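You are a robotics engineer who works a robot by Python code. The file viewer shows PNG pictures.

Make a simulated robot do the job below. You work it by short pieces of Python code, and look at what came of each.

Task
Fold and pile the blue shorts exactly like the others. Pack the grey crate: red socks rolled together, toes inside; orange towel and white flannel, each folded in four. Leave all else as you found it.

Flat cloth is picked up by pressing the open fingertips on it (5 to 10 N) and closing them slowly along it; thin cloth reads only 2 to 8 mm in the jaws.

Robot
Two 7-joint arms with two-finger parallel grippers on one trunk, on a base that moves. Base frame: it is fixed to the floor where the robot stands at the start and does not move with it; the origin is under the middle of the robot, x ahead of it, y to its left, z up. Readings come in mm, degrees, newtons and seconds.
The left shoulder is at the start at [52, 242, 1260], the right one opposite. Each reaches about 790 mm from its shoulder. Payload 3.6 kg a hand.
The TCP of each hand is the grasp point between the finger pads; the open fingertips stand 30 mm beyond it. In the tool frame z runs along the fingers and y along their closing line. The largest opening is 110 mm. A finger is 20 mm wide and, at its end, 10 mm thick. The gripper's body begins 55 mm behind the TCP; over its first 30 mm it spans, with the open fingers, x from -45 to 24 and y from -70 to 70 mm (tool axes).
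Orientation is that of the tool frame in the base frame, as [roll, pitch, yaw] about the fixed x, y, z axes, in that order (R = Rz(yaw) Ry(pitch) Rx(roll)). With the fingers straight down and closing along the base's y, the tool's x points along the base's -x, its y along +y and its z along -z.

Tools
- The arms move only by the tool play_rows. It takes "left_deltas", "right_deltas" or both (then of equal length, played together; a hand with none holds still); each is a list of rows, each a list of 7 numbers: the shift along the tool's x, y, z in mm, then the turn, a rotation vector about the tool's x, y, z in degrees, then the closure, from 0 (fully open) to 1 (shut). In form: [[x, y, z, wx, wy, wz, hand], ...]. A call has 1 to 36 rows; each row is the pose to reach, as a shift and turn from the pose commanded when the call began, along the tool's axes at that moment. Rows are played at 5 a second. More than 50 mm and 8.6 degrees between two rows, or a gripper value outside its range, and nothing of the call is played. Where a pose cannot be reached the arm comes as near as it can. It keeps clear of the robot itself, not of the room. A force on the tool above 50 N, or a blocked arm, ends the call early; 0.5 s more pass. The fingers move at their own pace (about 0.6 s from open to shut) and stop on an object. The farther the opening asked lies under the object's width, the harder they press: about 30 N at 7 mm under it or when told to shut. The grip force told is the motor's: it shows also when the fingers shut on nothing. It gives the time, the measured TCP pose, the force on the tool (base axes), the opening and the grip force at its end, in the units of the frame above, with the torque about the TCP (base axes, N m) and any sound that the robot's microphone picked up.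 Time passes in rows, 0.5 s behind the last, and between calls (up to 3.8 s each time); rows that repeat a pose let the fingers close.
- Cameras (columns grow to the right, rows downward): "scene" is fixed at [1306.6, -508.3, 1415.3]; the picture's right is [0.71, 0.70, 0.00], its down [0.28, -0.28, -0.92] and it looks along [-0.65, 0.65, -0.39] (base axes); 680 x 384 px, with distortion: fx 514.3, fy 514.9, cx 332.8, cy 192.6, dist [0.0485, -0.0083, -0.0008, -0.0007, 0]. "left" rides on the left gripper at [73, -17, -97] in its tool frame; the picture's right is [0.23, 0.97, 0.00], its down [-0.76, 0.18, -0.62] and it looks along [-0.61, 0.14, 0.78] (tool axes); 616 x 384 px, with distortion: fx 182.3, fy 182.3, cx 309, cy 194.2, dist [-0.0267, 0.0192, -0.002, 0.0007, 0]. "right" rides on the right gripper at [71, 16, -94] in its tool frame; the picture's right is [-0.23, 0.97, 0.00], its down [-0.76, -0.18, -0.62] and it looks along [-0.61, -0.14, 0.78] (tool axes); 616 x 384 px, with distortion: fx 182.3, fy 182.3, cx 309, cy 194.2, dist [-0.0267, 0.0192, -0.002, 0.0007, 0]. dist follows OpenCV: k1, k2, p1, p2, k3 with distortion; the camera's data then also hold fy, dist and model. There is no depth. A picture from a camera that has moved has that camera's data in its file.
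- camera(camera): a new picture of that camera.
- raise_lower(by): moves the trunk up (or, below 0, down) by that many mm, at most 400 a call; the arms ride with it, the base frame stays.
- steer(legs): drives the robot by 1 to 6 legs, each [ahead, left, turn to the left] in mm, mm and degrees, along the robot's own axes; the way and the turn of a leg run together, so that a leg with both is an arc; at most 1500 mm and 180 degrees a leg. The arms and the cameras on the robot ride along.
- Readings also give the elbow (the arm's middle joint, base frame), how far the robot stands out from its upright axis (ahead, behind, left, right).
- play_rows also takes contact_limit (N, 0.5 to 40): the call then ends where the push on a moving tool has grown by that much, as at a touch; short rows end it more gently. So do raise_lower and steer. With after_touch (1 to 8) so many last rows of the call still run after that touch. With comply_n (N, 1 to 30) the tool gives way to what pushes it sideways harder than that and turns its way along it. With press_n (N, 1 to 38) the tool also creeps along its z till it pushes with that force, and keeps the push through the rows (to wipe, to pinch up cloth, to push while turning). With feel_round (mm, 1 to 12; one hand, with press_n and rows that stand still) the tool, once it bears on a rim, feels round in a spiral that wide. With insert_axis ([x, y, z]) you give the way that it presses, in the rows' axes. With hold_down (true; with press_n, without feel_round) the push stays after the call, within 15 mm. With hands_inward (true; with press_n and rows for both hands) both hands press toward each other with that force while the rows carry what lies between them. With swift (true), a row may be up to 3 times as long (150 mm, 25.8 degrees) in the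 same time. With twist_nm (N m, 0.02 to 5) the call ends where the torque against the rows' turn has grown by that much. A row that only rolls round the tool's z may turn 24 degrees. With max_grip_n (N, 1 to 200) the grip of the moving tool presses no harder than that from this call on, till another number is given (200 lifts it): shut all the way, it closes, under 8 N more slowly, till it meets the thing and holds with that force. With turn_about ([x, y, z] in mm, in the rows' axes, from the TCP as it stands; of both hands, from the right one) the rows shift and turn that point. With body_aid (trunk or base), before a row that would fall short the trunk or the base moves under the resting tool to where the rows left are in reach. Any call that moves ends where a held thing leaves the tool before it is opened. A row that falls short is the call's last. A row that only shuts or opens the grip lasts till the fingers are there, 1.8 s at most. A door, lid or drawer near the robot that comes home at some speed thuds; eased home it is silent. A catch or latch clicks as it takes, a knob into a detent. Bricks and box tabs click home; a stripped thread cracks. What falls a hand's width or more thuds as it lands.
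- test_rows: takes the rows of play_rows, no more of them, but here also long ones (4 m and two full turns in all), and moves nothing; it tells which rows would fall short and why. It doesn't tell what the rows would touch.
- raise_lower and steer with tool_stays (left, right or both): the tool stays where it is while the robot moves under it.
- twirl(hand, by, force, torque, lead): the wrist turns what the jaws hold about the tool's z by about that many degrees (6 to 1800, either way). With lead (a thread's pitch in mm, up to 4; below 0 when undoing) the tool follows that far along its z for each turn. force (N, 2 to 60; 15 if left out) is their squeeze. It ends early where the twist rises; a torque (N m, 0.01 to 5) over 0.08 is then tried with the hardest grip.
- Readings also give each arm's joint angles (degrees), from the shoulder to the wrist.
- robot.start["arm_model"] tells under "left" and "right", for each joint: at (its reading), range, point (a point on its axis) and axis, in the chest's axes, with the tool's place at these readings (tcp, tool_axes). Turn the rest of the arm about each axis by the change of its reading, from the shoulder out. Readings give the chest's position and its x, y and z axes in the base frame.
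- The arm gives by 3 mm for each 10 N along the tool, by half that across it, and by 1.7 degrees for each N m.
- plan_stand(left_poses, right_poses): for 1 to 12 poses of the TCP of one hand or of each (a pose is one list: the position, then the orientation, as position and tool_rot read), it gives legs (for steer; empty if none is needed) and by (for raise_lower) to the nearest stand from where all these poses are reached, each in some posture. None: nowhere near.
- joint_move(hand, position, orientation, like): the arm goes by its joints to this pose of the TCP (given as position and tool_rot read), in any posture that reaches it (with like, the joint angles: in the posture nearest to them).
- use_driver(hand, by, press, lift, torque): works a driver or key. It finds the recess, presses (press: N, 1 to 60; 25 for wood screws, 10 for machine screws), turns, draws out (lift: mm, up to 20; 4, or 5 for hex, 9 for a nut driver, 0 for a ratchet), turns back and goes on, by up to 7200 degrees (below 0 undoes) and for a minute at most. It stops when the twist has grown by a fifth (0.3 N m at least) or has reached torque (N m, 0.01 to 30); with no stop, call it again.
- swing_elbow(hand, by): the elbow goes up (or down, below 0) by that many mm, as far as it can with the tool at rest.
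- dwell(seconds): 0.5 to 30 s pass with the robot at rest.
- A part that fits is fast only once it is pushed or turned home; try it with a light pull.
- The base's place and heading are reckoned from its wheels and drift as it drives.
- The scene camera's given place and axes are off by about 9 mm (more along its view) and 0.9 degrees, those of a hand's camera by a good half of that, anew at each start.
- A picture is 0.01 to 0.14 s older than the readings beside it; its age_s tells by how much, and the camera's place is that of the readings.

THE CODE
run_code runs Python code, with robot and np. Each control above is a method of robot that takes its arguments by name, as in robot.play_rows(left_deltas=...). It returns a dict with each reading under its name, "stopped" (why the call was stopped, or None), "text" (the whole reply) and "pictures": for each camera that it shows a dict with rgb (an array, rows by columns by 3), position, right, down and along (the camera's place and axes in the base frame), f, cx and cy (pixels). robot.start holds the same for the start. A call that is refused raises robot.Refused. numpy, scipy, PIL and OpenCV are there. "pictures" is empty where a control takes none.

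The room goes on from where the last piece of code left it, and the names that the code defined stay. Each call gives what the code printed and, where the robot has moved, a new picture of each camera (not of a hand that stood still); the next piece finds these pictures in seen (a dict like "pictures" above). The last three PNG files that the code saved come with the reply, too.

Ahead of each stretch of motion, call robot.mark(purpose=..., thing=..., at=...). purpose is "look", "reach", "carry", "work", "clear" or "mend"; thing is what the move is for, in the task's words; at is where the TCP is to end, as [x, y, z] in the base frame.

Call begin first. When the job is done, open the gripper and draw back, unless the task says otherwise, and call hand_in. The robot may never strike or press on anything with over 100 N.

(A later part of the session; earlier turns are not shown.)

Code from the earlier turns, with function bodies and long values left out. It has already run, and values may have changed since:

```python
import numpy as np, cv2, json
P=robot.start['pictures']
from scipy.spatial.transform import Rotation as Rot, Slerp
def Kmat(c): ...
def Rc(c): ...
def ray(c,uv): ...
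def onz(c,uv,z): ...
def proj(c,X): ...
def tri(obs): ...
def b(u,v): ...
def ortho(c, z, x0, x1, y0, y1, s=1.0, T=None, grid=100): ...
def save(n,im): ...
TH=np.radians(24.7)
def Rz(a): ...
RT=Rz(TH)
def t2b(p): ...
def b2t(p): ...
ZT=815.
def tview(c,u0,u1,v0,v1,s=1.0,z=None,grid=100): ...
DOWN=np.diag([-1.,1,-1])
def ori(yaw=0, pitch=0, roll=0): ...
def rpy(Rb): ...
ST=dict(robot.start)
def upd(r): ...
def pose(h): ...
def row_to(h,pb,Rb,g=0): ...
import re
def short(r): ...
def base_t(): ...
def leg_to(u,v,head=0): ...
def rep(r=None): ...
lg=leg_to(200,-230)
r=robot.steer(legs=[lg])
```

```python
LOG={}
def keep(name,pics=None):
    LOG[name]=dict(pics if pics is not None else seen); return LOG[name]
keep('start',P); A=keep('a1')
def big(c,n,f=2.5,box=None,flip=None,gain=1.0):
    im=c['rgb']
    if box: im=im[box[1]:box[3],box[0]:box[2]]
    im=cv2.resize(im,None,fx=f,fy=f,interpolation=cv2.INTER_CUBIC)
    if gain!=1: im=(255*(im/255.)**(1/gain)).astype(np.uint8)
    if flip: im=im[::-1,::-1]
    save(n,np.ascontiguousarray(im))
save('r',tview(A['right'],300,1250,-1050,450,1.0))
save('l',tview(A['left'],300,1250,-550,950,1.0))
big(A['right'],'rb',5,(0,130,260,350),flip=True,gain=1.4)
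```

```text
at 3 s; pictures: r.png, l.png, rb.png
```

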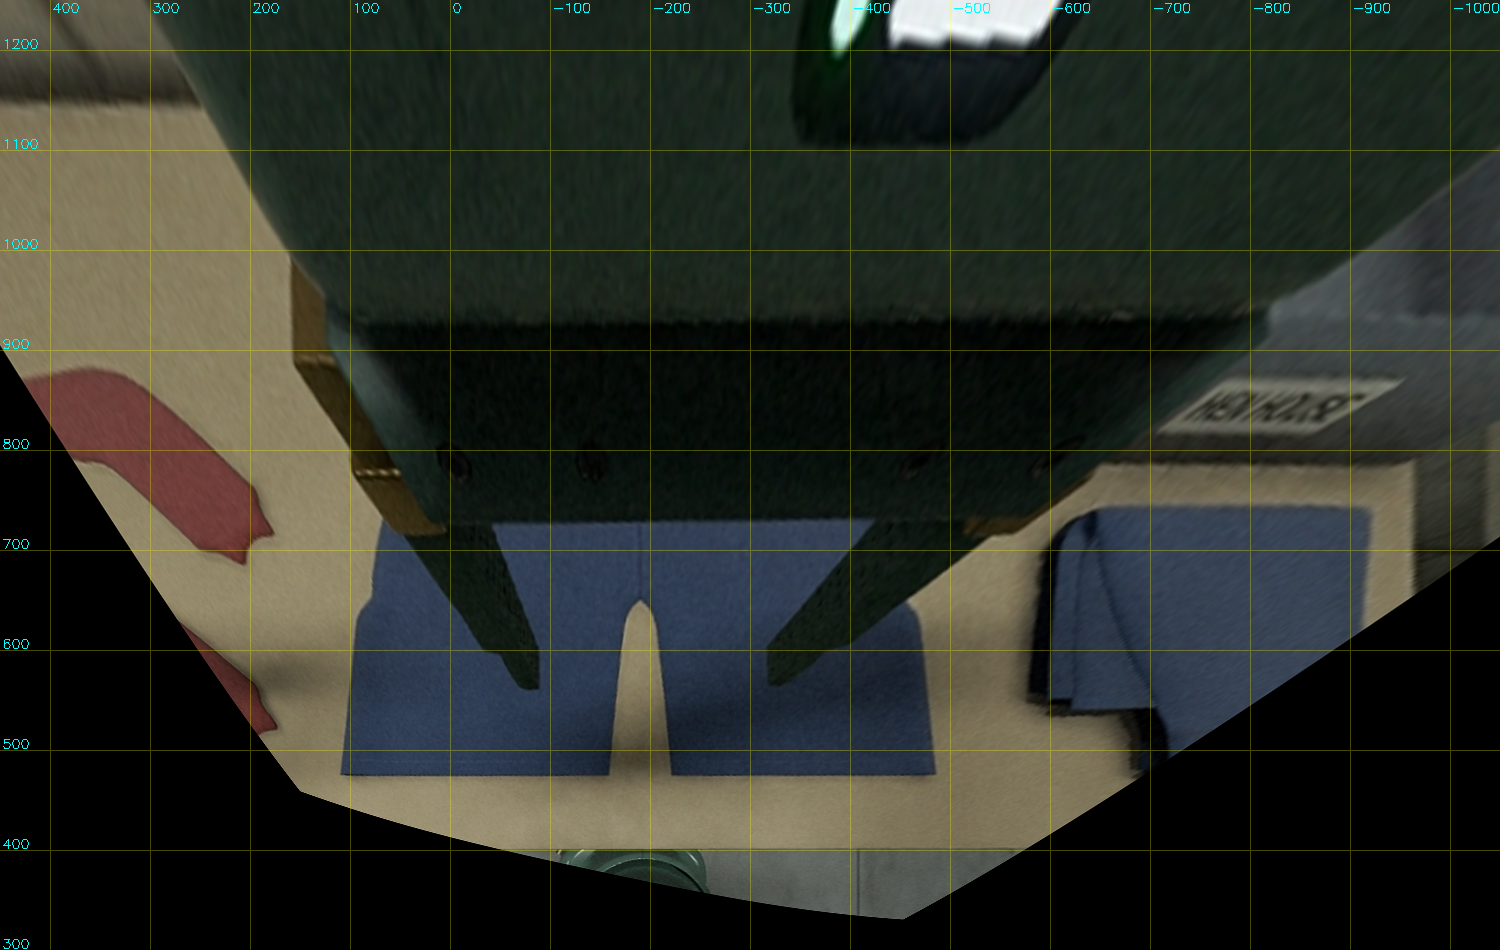

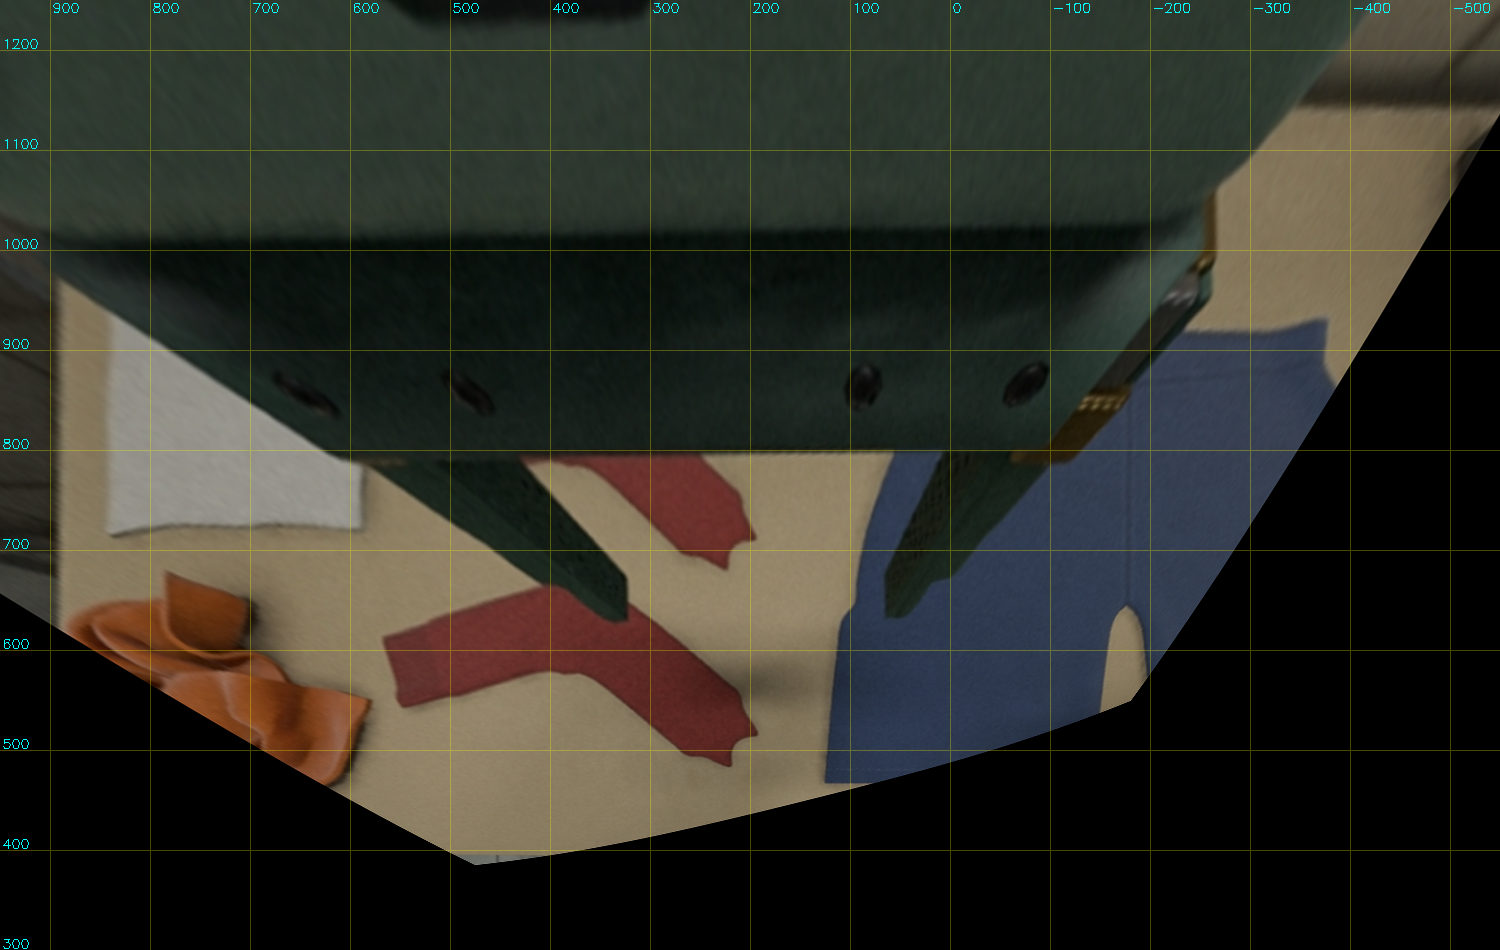

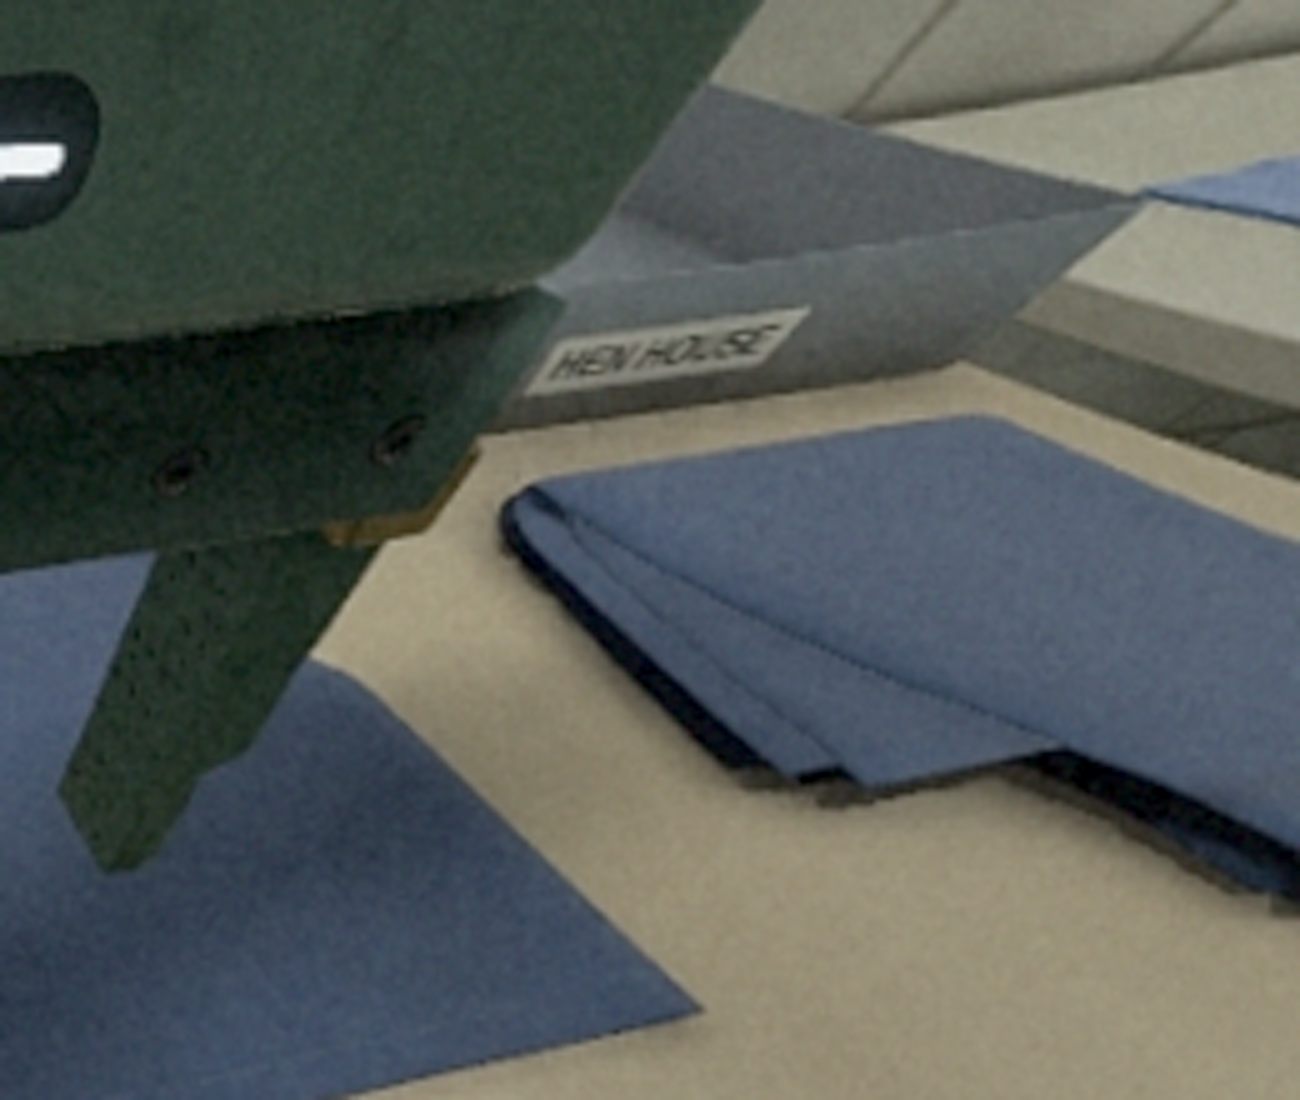

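```python
from scipy.interpolate import PchipInterpolator, CubicSpline
GR={'left':0.,'right':0.}
CMD={'left':None,'right':None}
def W(p=None,R=None,g=None): return (None if p is None else np.array(p,float),R,g)
def build(paths,step=40.,ang=7.,ease=True,gstep=0.34,n=None,start=None):
    # paths: {hand:[W,...]} with equal counts; returns {hand:[(p,R,g)...]} rows in table frame
    K=len(next(iter(paths.values()))); full={}
    for h,w in paths.items():
        p,R=pose(h) if not start else start[h][:2]; g=GR[h] if not start else start[h][2]; L=[(p,R,g)]
        for (a,b_,c) in w:
            p=p if a is None else a; R=R if b_ is None else b_; g=g if c is None else c; L.append((p,R,g))
        full[h]=L
    d=np.zeros(K)
    for h,L in full.items():
        for i in range(K):
            d[i]=max(d[i],np.linalg.norm(L[i+1][0]-L[i][0])/step,np.degrees(Rot.from_matrix(L[i][1].T@L[i+1][1]).magnitude())/ang,abs(L[i+1][2]-L[i][2])/gstep,1e-3)
    s=np.r_[0,np.cumsum(d)]; ss=np.linspace(0,s[-1],600); dense={}
    for h,L in full.items():
        pp=np.array([l[0] for l in L]); 
        pi=PchipInterpolator(s,pp)(ss) if K>1 else np.array([np.interp(ss,s,pp[:,j]) for j in range(3)]).T
        dense[h]=(pi,Slerp(s,Rot.from_matrix([l[1] for l in L]))(ss),np.interp(ss,s,[l[2] for l in L]))
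    c=np.zeros(599)
    for h,(pi,Ri,gi) in dense.items():
        c=np.maximum(c,np.maximum(np.maximum(np.linalg.norm(np.diff(pi,axis=0),axis=1)/step,np.degrees((Ri[:-1].inv()*Ri[1:]).magnitude())/ang),np.abs(np.diff(gi))/gstep))
    c=np.r_[0,np.cumsum(c+1e-9)]
    N=n or int(np.ceil(c[-1]+(1.2 if ease and c[-1]>2 else 0)))
    N=max(N,1); w=np.ones(N)
    if ease and N>=4: w[0]=0.5; w[-1]=0.35; w[-2]=0.85
    tt=np.cumsum(w)/w.sum()*c[-1]; sx=np.clip(np.interp(tt,c,ss),0,s[-1]); out={}
    for h,L in full.items():
        pi,Ri,gi=dense[h]; sl=Slerp(s,Rot.from_matrix([l[1] for l in L]))
        out[h]=[(np.array([np.interp(x,ss,pi[:,j]) for j in range(3)]),sl(x).as_matrix(),float(np.clip(np.interp(x,ss,gi),0,1))) for x in sx]
    return out
def deltas(h,rows,ref=None):
    p0,R0_=ref if ref is not None else pose(h)
    return [[float(x) for x in list(R0_.T@(p-p0))+list(Rot.from_matrix(R0_.T@R).as_rotvec(degrees=True))+[g]] for p,R,g in rows]
def test(rows):
    N=len(next(iter(rows.values()))); idx=np.unique(np.linspace(0,N-1,min(N,36)).round().astype(int))
    return robot.test_rows(**{h+'_deltas':deltas(h,[rw[i] for i in idx]) for h,rw in rows.items()})['text']
def play(rows,check=True,**kw):
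    if check:
        t=test(rows)
        if 'every row' not in t: print('NOT PLAYED:',t); return None
    N=len(next(iter(rows.values()))); nch=int(np.ceil(N/36)); cuts=np.linspace(0,N,nch+1).round().astype(int)
    for a,b_ in zip(cuts[:-1],cuts[1:]):
        r=robot.play_rows(**{h+'_deltas':deltas(h,rw[a:b_]) for h,rw in rows.items()},**kw); upd(r)
        for h,rw in rows.items(): GR[h]=rw[b_-1][2]
        if r['stopped']: print('STOP',r['stopped']); break
    return r
def go(step=40.,ang=7.,ease=True,gstep=0.34,kw={},check=True,**paths):
    return play(build(paths,step,ang,ease,gstep),check=check,**kw)
def mark(p,t,at): robot.mark(purpose=p,thing=t,at=[float(x) for x in t2b(at)])
mark('look','the other shorts (pile)',[500,-740,1040])
r=go(right=[W([540,-450,1030]),W([500,-740,1040],ori(0))]); rep(r)
A=keep('a2',r['pictures']); big(A['right'],'rb',2.5,flip=True,gain=1.3); save('r',tview(A['right'],330,900,-1050,-400,2.0,z=835))
```

```text
NOT PLAYED: right hand would fall short: row 14, 15, 16 (row 14: joint 7 at its end (1 is at the shoulder); short by 17.0 mm and 0.0 degrees; another posture of the arm reaches the last pose; with body_aid the robot looks for a place from which the rows are in reach)
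left [ 564.8  175.  1025.4] z [ 0.01  0.   -1.  ] y [-0.02  1.    0.  ] F [-0.2  0.2  0. ] w 110.0 gf 0.0 J [38.7, 79.2, -36.9, 120.9, 117.2, -112.1, 73.5]
right [ 490.3 -173.1 1000. ] z [-0.    0.01 -1.  ] y [-0.02  1.    0.01] F [ 0.2 -0.2  0. ] w 110.0 gf 0.0 J [89.2, 3.0, -98.6, 114.3, -130.4, 101.0, -99.2]
base [ 208.9 -226.7    1.1] chest [ 242. -226. 1261.] [-375.0, 388.0]
Traceback (most recent call last):
  File "code8", line 56, in <module>
    A=keep('a2',r['pictures']); big(A['right'],'rb',2.5,flip=True,gain=1.3); save('r',tview(A['right'],330,900,-1050,-400,2.0,z=835))
                ~^^^^^^^^^^^^
TypeError: 'NoneType' object is not subscriptable
at 3 s; pictures: scene
```

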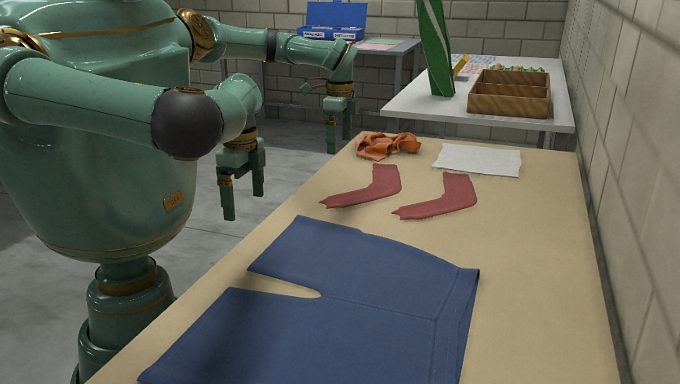

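```python
from scipy.optimize import least_squares
AM=robot.start['arm_model']
def fk_c(h,q):
    m=AM[h]; R=np.eye(3); t=np.zeros(3); pts=[]
    for i in range(7):
        a=np.array(m['axis'][i]); a=a/np.linalg.norm(a); p=np.array(m['point'][i])
        pts.append(R@p+t)
        Ri=Rot.from_rotvec(a*np.radians(q[i]-m['at'][i])).as_matrix()
        t=R@(p-Ri@p)+t; R=R@Ri
    return R@np.array(m['tcp'])+t, R@np.array(m['tool_axes']).T, np.array(pts)
def chest():
    return b2t(ST['chest position']), RT.T@np.array(ST['chest axes']).T
def fk(h,q,ch=None):
    c,C=ch or chest(); p,R,pts=fk_c(h,q); return C@p+c, C@R, pts@C.T+c
for h in ('left','right'):
    p,R,pts=fk(h,ST[h+'_joint angles']); print(p.round(1),pose(h)[0].round(1),R.round(2).tolist(),pts.round(0).tolist())
def ik(h,p,R,q0,ch=None,wq=0.02):
    lo,hi=np.array(AM[h]['range']).T; q0=np.clip(q0,lo+1,hi-1)
    def f(q):
        a,B,_=fk(h,q,ch); u,s,vt=np.linalg.svd(B); return np.r_[a-p,3*Rot.from_matrix((u@vt)@R.T).as_rotvec(degrees=True),wq*(q-q0)]
    s=least_squares(f,q0,bounds=(lo,hi)); return s.x,np.linalg.norm(s.fun[:6])
rng=np.random.default_rng(0)
for h,p in (('right',[600,-450,900]),('left',[600,0,900])):
    lo,hi=np.array(AM[h]['range']).T; sol=[]
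    for k in range(30):
        q0=np.r_[ST[h+'_joint angles'][:4],rng.uniform(lo[4:],hi[4:])]
        q,e=ik(h,np.array(p,float),ori(0),q0)
        if e<1 and not any(np.abs(q-s).max()<25 for s in sol): sol.append(q); print(h,q.round(0),fk(h,q)[2][3].round(0))
```

```text
[ 564.4  174.3 1025.9] [ 564.8  175.  1025.4] [[-1.0, -0.02, 0.01], [-0.02, 1.0, 0.0], [-0.01, -0.0, -1.0]] [[259.0, -52.0, 1260.0], [257.0, 16.0, 1260.0], [265.0, 108.0, 1245.0], [313.0, 320.0, 1210.0], [405.0, 289.0, 1209.0], [563.0, 174.0, 1216.0], [563.0, 174.0, 1161.0]]
[ 490.  -173.4 1000.3] [ 490.3 -173.1 1000. ] [[-1.0, -0.02, -0.0], [-0.02, 1.0, 0.01], [0.0, 0.01, -1.0]] [[265.0, -400.0, 1260.0], [266.0, -468.0, 1260.0], [359.0, -471.0, 1250.0], [577.0, -449.0, 1223.0], [567.0, -354.0, 1209.0], [490.0, -175.0, 1190.0], [490.0, -175.0, 1135.0]]
right [ 111.   35. -147.  114.   94.  -48.   90.] [ 532. -627. 1309.]
right [ 62.  52. -82. 114.  94. -98.  94.] [ 452. -693. 1146.]
right [ 102.   43. -133.  114. -120.   62. -122.] [ 513. -661. 1268.]
right [  83.   51. -108.  114.   94.  -81.   93.] [ 482. -688. 1204.]
right [  79.   52. -104.  114. -135.   84. -136.] [ 477. -691. 1194.]
left [ 23.  26. -26. 112. 150. 152. 151.] [366. 141. 994.]
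left [ 65.  50. -86. 112.  94. -96.  92.] [ 448.  239. 1150.]
left [  49.   47.  -65.  112. -158.  111. -159.] [ 422.  228. 1100.]
left [  73.   50.  -95.  112. -139.   90. -142.] [ 459.  239. 1172.]
left [  38.   42.  -50.  112.   94. -123.   94.] [ 403.  211. 1063.]
at 3 s; pictures: none, as the robot has not moved
```

```python
mark('look','the other shorts (pile)',[510,-690,1030])
r=go(right=[W([540,-430,1025],ori(-12)),W([510,-690,1030],ori(-22))]); rep(r)
A=keep('a2',r['pictures']); big(A['right'],'rb',2.5,flip=True,gain=1.3); save('r',tview(A['right'],330,900,-1050,-400,2.0,z=835))
```

```text
stopped: None t 6.8 ["right joints allow a turn about the tool's z of: [360.0, 0.0]"]
left [ 564.3  175.  1025.6] z [ 0.01  0.   -1.  ] y [-0.02  1.    0.  ] F [ 0.1 -0.2 -0.1] w 110.0 gf 0.0 J [38.7, 79.2, -36.9, 120.9, 117.2, -112.1, 73.5]
right [ 509.2 -689.6 1029.6] z [ 0.  0. -1.] y [0.37 0.93 0.  ] F [-0.   0.1  0.1] w 110.0 gf 0.0 J [99.0, 102.0, -101.4, 124.4, -126.3, 101.4, -165.7]
base [ 208.7 -226.5    1.1] chest [ 242. -226. 1261.] [-375.0, 388.0]
Traceback (most recent call last):
  File "code10", line 4, in <module>
    A=keep('a2',r['pictures']); big(A['right'],'rb',2.5,flip=True,gain=1.3); save('r',tview(A['right'],330,900,-1050,-400,2.0,z=835))
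                                    ~^^^^^^^^^
KeyError: 'right'
at 7 s; pictures: scene, right
```

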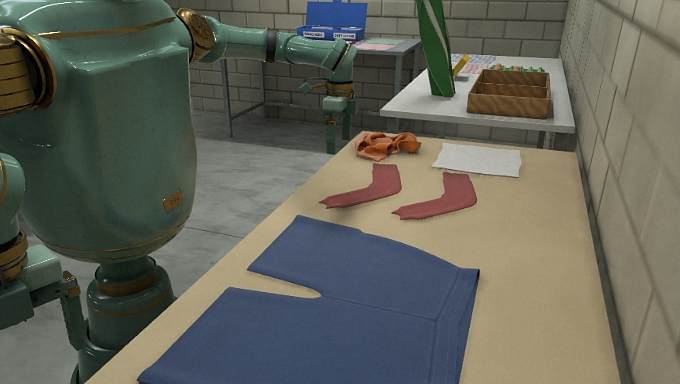

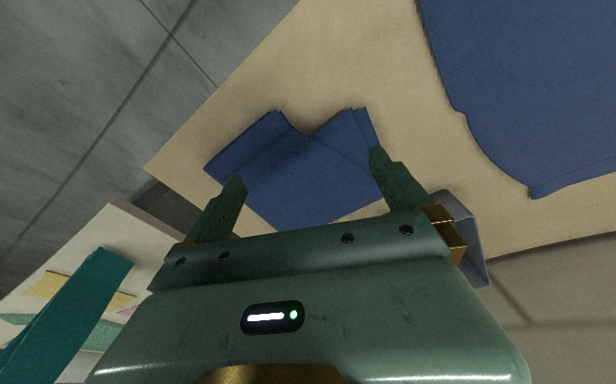

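```python
def cams(*names):
    return {n:robot.camera(camera=n)['pictures'][n] for n in names}
A=keep('a2'); big(A['right'],'rb',6,(180,80,420,250),flip=True,gain=1.6); 
def gam(im,g): return (255*(im/255.)**(1/g)).astype(np.uint8)
save('r',gam(tview(A['right'],350,1000,-1000,-330,2.0,z=830),1.4))
```

```text
at 7 s; pictures: rb.png, r.png
```

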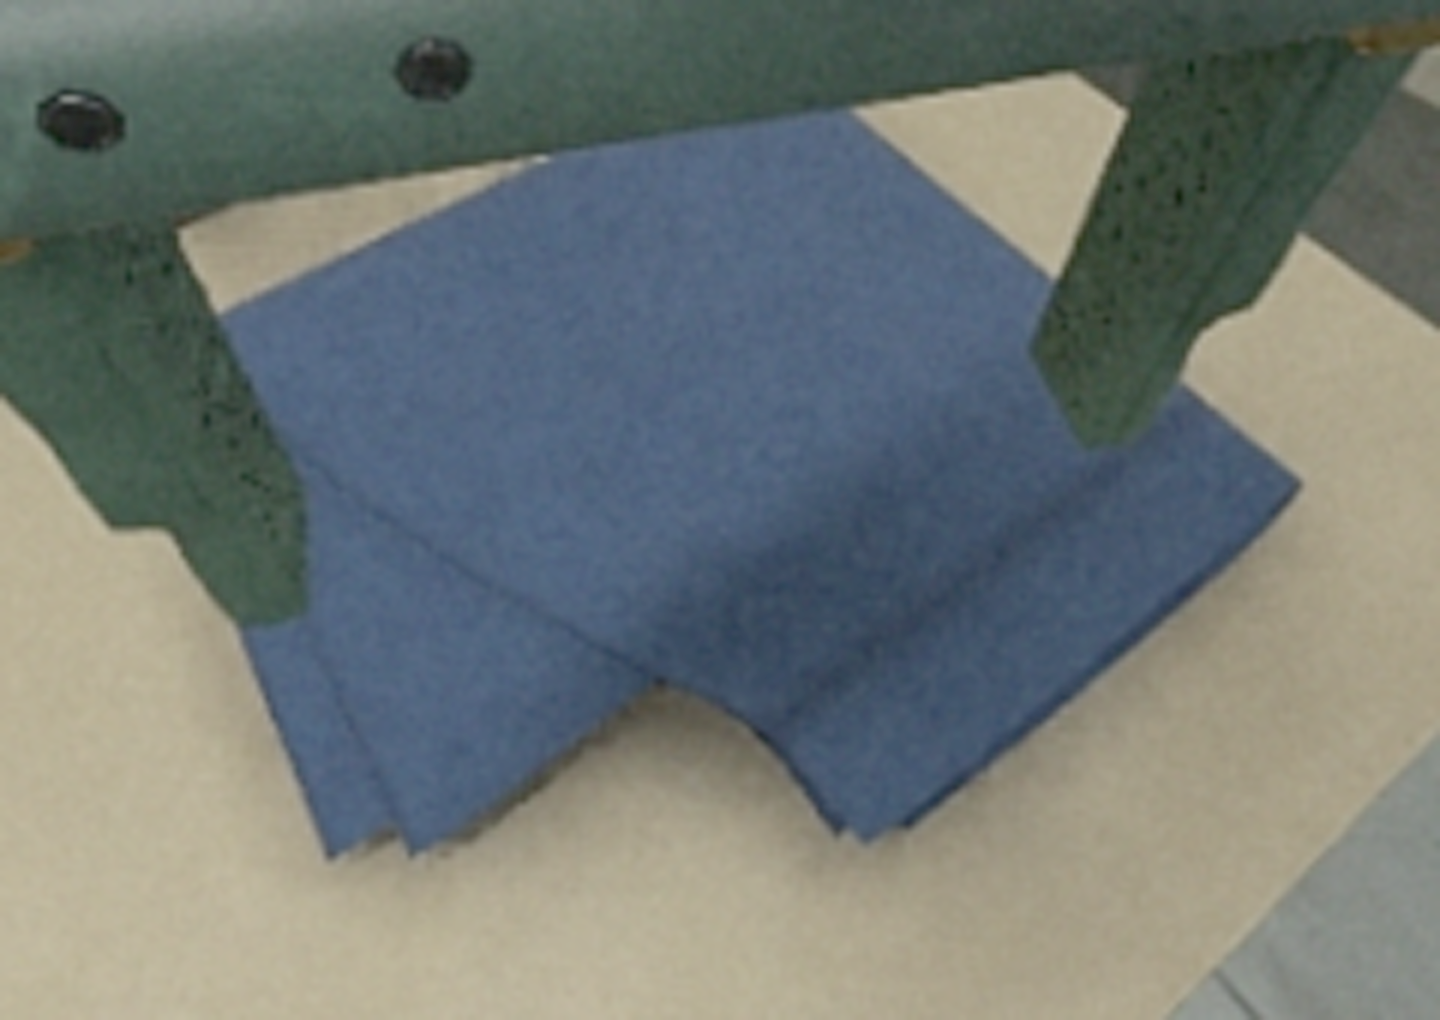

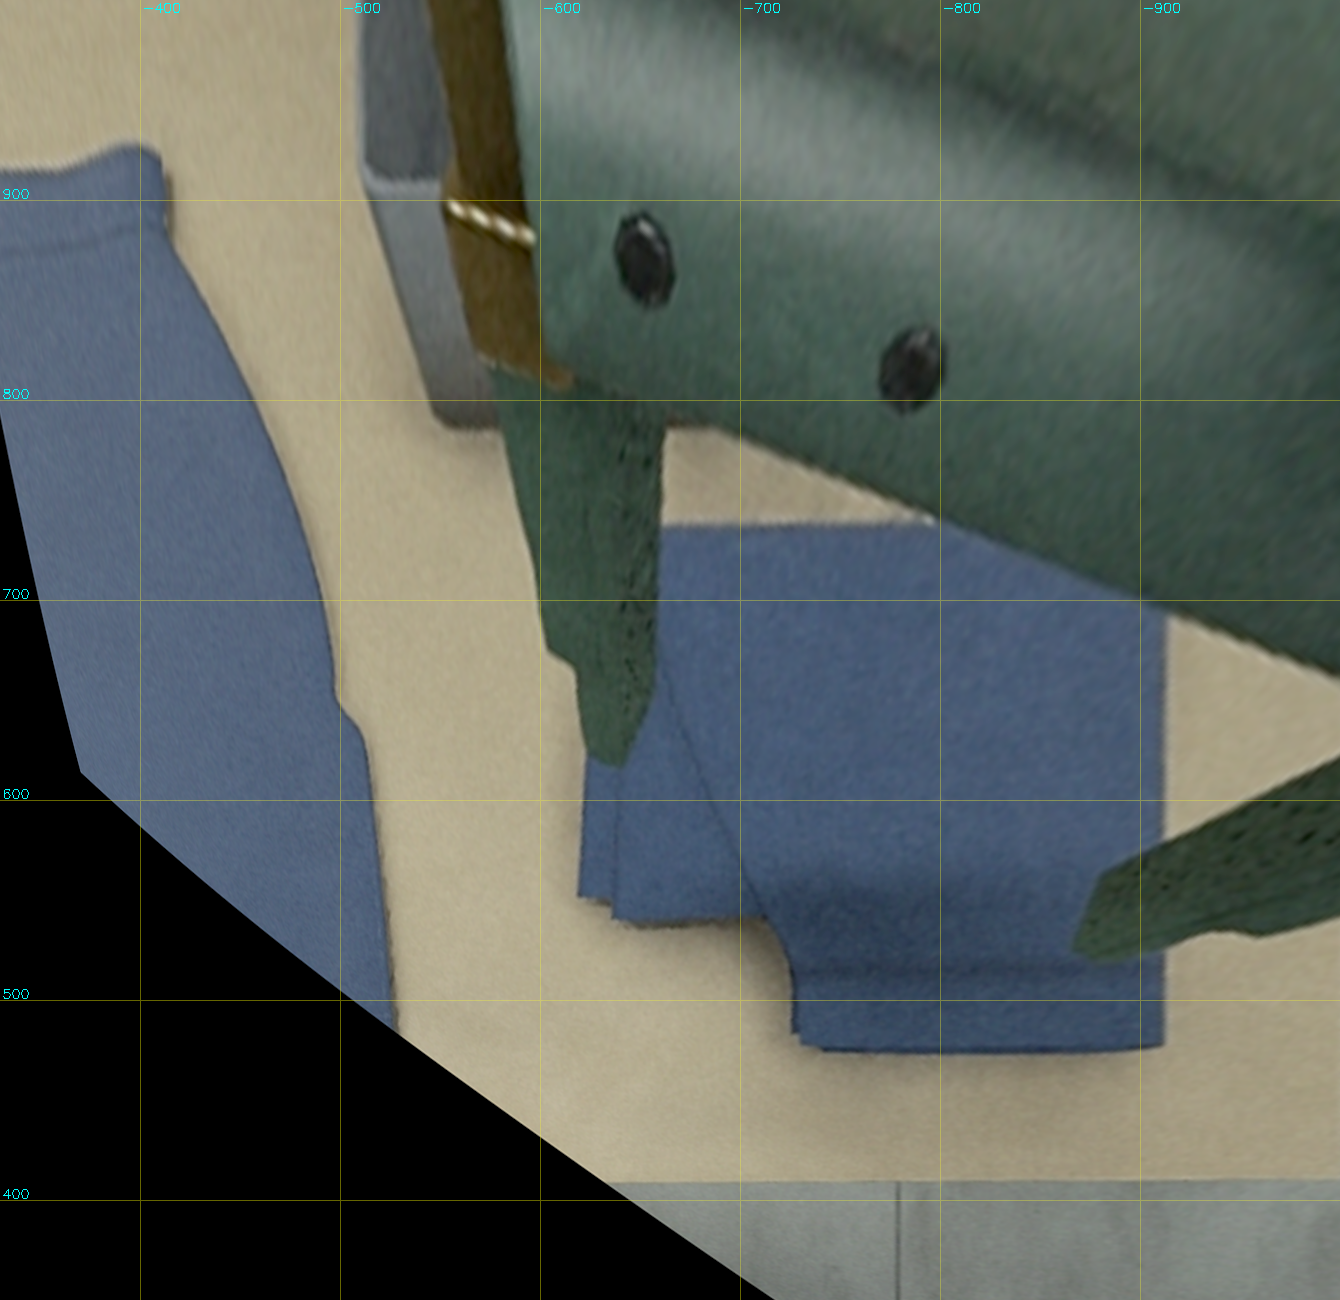

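```python
from scipy.spatial import cKDTree
from scipy import ndimage as ndi
import skimage
```

```text
Traceback (most recent call last):
  File "code12", line 4, in <module>
    import skimage
ModuleNotFoundError: No module named 'skimage'
at 7 s; pictures: none, as the robot has not moved
```

```python
from scipy.spatial import cKDTree
from scipy import ndimage as ndi
def classes(rgb):
    f=cv2.GaussianBlur(rgb.astype(np.float32),(0,0),0.7)+1; s=f.sum(2); r,g,b_=f[...,0]/s,f[...,1]/s,f[...,2]/s
    return dict(blue=(b_-r>0.085)&(b_>g+0.02), red=(r-g>0.13)&(g-b_<0.06), orange=(r-g>0.13)&(g-b_>=0.07), tan=(r-b_>0.06)&(r-g<0.09)&(r>g)&(s>200), white=(np.abs(r-b_)<0.035)&(s>380))
def outline(c,k,minarea=150):
    up=3; rgb=cv2.resize(c['rgb'],None,fx=up,fy=up,interpolation=cv2.INTER_CUBIC); cl=classes(rgb)
    m=cv2.morphologyEx(cl[k].astype(np.uint8),cv2.MORPH_OPEN,np.ones((5,5))); m=cv2.morphologyEx(m,cv2.MORPH_CLOSE,np.ones((5,5)))
    cs,_=cv2.findContours(m,cv2.RETR_EXTERNAL,cv2.CHAIN_APPROX_NONE); out=[]
    f=cv2.GaussianBlur(rgb.astype(np.float32),(0,0),1.5); ch=f[...,0] if k=='blue' else (f[...,1] if k in('red','orange') else -f[...,2])
    for q in cs:
        if cv2.contourArea(q)<minarea*9: continue
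        q=q[:,0].astype(float); q=ndi.gaussian_filter1d(q,3,axis=0,mode='wrap'); t=np.roll(q,-3,0)-np.roll(q,3,0); n=np.c_[-t[:,1],t[:,0]]; n/=np.linalg.norm(n,axis=1,keepdims=True)+1e-9
        def samp(a,p): return ndi.map_coordinates(a.astype(np.float32),[p[:,1],p[:,0]],order=1,cval=0)
        if samp(m,q+6*n).mean()>0.5: n=-n
        ok=(samp(cl['tan'],q+11*n)>0.5)&(samp(cl['tan'],q+16*n)>0.5)
        ds=np.arange(-6,6.1,0.5); pr=np.array([samp(ch,q+d*n) for d in ds]); gr=np.clip(np.gradient(pr,axis=0),0,None)**3
        off=(gr*ds[:,None]).sum(0)/(gr.sum(0)+1e-6); q=q+off[:,None]*n
        out.append(((q[ok]+.5)/up-.5)[::4])
    return np.vstack(out) if out else np.zeros((0,2))
VW=[('scene',LOG['start']['scene'],0),('left',LOG['start']['left'],0),('right',LOG['start']['right'],0),('left',LOG['a1']['left'],1),('right',LOG['a1']['right'],1),('right',LOG['a2']['right'],1)]
OL=[]
for n,c,bi in VW:
    pts=np.vstack([outline(c,'blue'),outline(c,'red')]); X=b2t(onz(c,pts,ZT+3))
    ok=(X[:,1]>-545)&(X[:,1]<720)&(X[:,0]>400)&(X[:,0]<1000); ok&=~((X[:,1]>570)&(X[:,0]<680)); OL.append(pts[ok])
def drawpts(sets,u0,u1,v0,v1,s=1.2):
    im=np.full((int((u1-u0)*s),int((v1-v0)*s),3),255,np.uint8); cols=[(0,0,0),(255,0,0),(0,0,255),(255,140,0),(0,190,190),(160,0,200),(0,160,0),(120,120,120)]
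    for x in range(int(np.ceil(u0/100)*100),u1,100): cv2.line(im,(0,int((u1-x)*s)),(im.shape[1],int((u1-x)*s)),(220,220,220)); cv2.putText(im,str(x),(2,int((u1-x)*s)),0,.45,(0,0,0))
    for y in range(int(np.ceil(v0/100)*100),v1,100): cv2.line(im,(int((v1-y)*s),0),(int((v1-y)*s),im.shape[0]),(220,220,220)); cv2.putText(im,str(y),(int((v1-y)*s),12),0,.45,(0,0,0))
    for i,X in enumerate(sets):
        for p in X: cv2.circle(im,(int(round((v1-p[1])*s)),int(round((u1-p[0])*s))),1,cols[i%8],-1)
    return im
save('ol',drawpts([b2t(onz(c,o,ZT+3)) for (n,c,bi),o in zip(VW,OL)],400,1000,-600,700))
```

```text
at 7 s; pictures: ol.png
```

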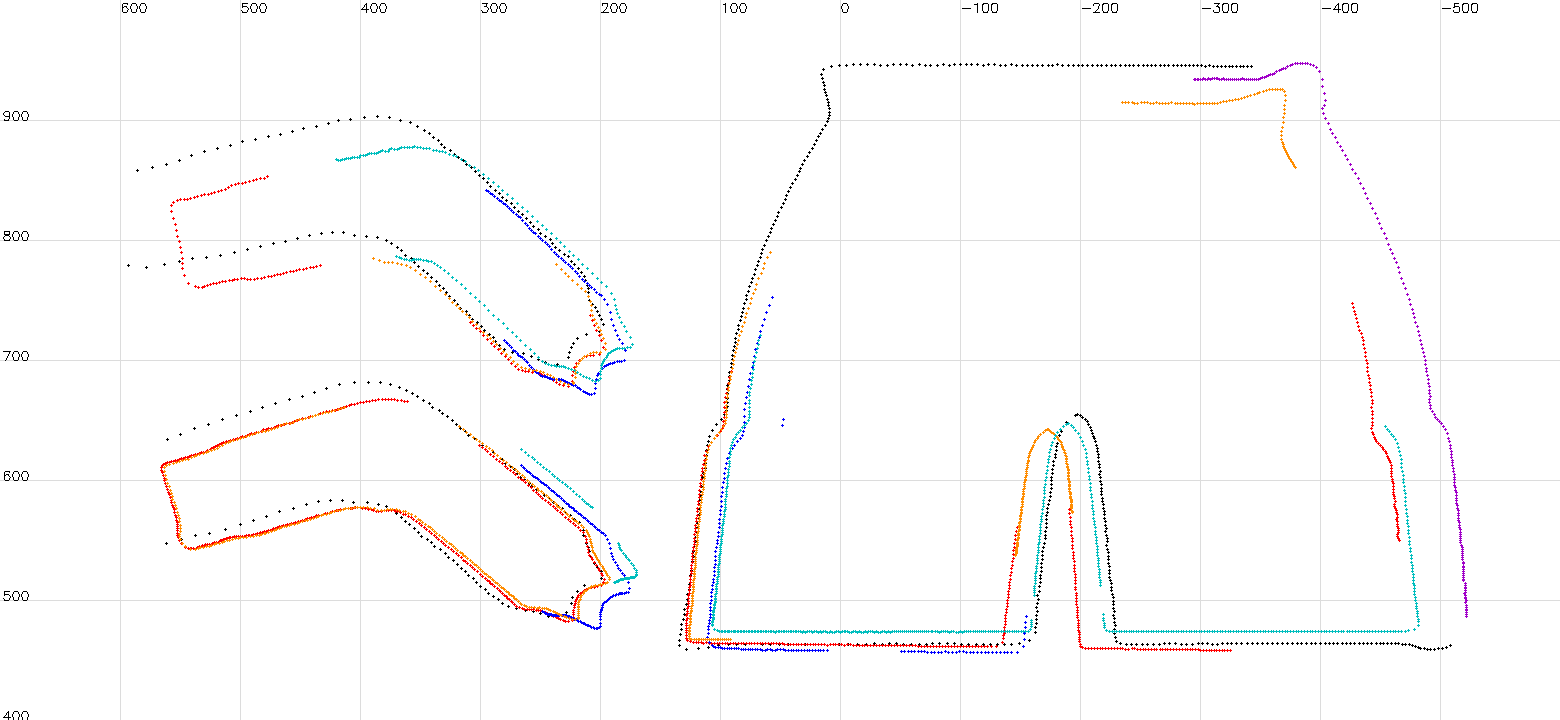

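```python
def corr(c,m,drift=None):
    # m: 6 numbers, shift (mm) and turn (deg) in the camera's own axes; drift: (dx,dy,dheading) about the base origin
    R=Rc(c); p=np.array(c['position'],float)+R.T@m[:3]; R=Rot.from_rotvec(m[3:],degrees=True).as_matrix().T@R
    if drift is not None:
        D=Rz(np.radians(drift[2])); p=D@p+np.r_[drift[:2],0]; R=R@D.T
    d=dict(c); d.update(position=p,right=R[0],down=R[1],along=R[2]); return d
def unpack(x): return dict(scene=x[0:6],left=x[6:12],right=x[12:18]),x[18:21],x[21],x[22:].reshape(-1,6)
# frame: the readings at the present stand are taken as true; start views get the drift
def camsof(x):
    M,dr,z,pv=unpack(x); return [corr(c,M[n]+(pv[i-1] if i else 0),dr if bi==0 else None) for i,(n,c,bi) in enumerate(VW)],z
sig=np.r_[[6,6,9,.6,.6,.6],[3.5]*3,[.35]*3,[3.5]*3,[.35]*3,[8,8,.6],40,np.tile([1.5,1.5,1.5,.1,.1,.1],5)]
x=np.zeros(len(sig)); x[21]=800; x0=x.copy()
NN=[ray(c,o)@Rc(c).T for (n,c,bi),o in zip(VW,OL)]
def pl(x):
    cs,z=camsof(x); out=[]
    for c,nn in zip(cs,NN):
        d=nn@Rc(c); p=c['position']; out.append((p+d*((z-p[2])/d[:,2])[:,None])[:,:2])
    return out
for it,thr in enumerate([30,25,20,15,10,8,6,5,5,4]):
    X=pl(x); pairs=[]
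    for i in range(len(X)):
        for j in range(len(X)):
            if i==j: continue
            tr=cKDTree(X[j]); d,k=tr.query(X[i]); 
            k0=np.clip(k-1,0,len(X[j])-1);k1=np.clip(k+1,0,len(X[j])-1); t=X[j][k1]-X[j][k0]; L=np.linalg.norm(t,axis=1); t/=L[:,None]+1e-9
            ok=(d<thr)&(L<25)&(np.abs(((X[i]-X[j][k])*t).sum(1))<L*0.6); n=np.c_[-t[:,1],t[:,0]]
            pairs.append((i,j,np.where(ok)[0],k[ok],n[ok]))
    def f(x):
        X=pl(x); res=np.concatenate([((X[i][a]-X[j][k])*n).sum(1) for i,j,a,k,n in pairs]); res=res/np.sqrt(1+np.abs(res)/3)
        return np.r_[res/8,(x-x0)/sig]
    s=least_squares(f,x,x_scale=sig); x=s.x
print(x[:22].round(2), np.sqrt(np.mean((s.fun[:-len(x)]*8)**2)),len(s.fun)); print(x[22:].reshape(-1,6).round(1))
cs,z=camsof(x); save('ol',drawpts([b2t(onz(c,o,z)) for c,o in zip(cs,OL)],400,1000,-600,700))
```

```text
[ 1.8100e+00  1.3970e+01  1.5240e+01 -3.3000e-01  6.0000e-02 -1.6000e-01
 -2.4600e+00  5.1800e+00  2.8700e+00  2.2000e-01  2.5000e-01 -3.4000e-01
 -1.5500e+00 -1.3700e+00 -6.5100e+00 -6.0000e-02 -4.1000e-01 -3.9000e-01
  1.9600e+00 -1.9500e+00  5.1000e-01  7.9905e+02] 0.7621822749147656 9144
[[-0.3  0.2 -0.1  0.   0.   0. ]
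 [ 0.   0.6 -1.   0.   0.   0. ]
 [-0.2  0.7  0.6 -0.   0.  -0. ]
 [ 0.3  0.3 -1.2 -0.1  0.   0. ]
 [-0.6 -1.1  1.   0.  -0.1 -0. ]]
at 7 s; pictures: ol.png
```

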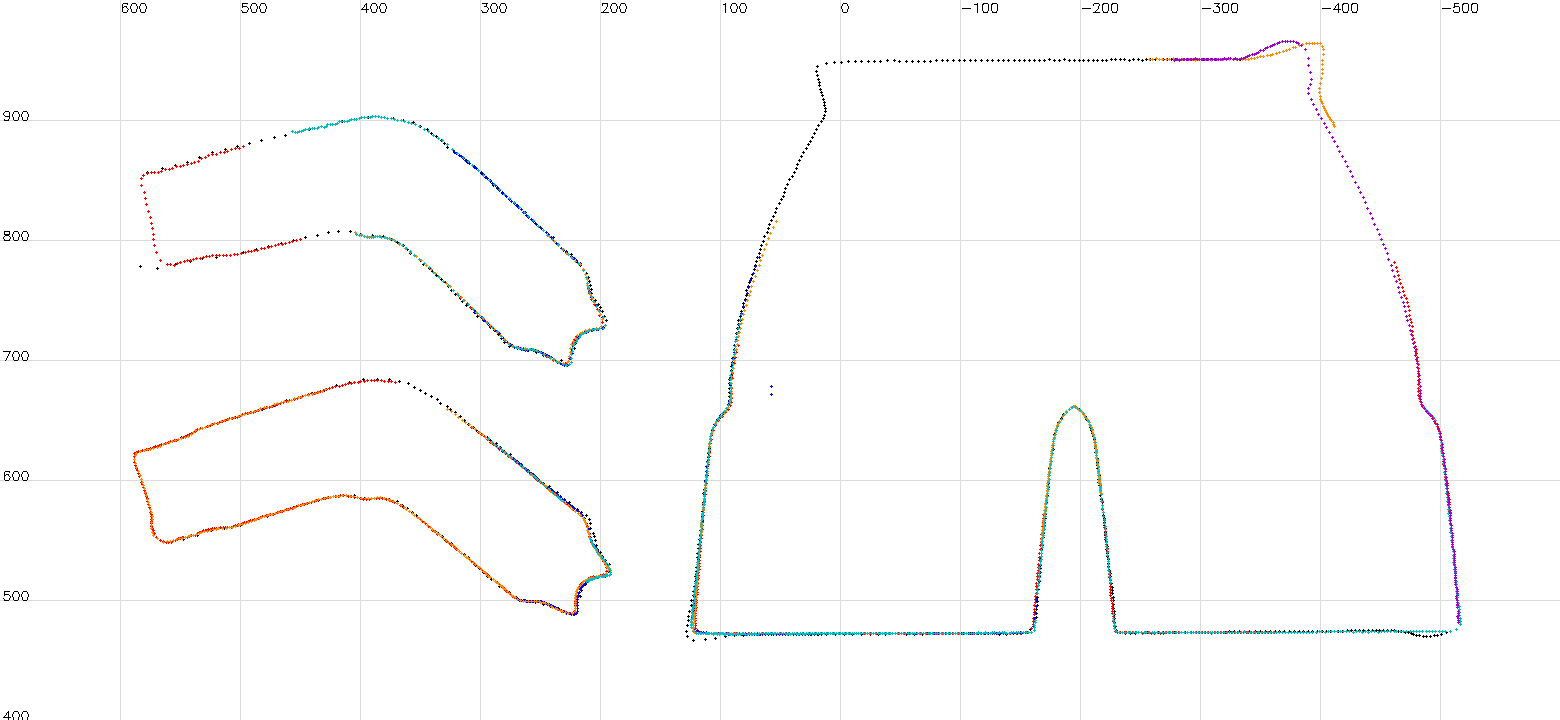

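```python
MNT,DR0,_,_=unpack(x); XB=x.copy(); ZT=796.
DRS=DR0.copy()
def C(n,c): return corr(c,MNT[n],DRS if n=='scene' else None)
R1=C('right',LOG['a1']['right']); R2=C('right',LOG['a2']['right'])
def zoom(c,box,f,g=1.6,step=10):
    im=cv2.resize(c['rgb'][box[1]:box[3],box[0]:box[2]],None,fx=f,fy=f,interpolation=cv2.INTER_CUBIC); im=np.ascontiguousarray(gam(im,g))
    for u in range(int(np.ceil(box[0]/step)*step),box[2],step):
        X=int((u-box[0]+.5)*f); cv2.line(im,(X,0),(X,8),(255,255,0)); cv2.putText(im,str(u),(X-12,20),0,.4,(255,255,0))
    for v in range(int(np.ceil(box[1]/step)*step),box[3],step):
        Y=int((v-box[1]+.5)*f); cv2.line(im,(0,Y),(8,Y),(255,255,0)); cv2.putText(im,str(v),(10,Y+4),0,.4,(255,255,0))
    return im
save('z1',zoom(R1,(0,155,170,275),9,1.9)); save('z2',zoom(R2,(255,95,395,185),10,1.9))
```

```text
at 7 s; pictures: z1.png, z2.png
```

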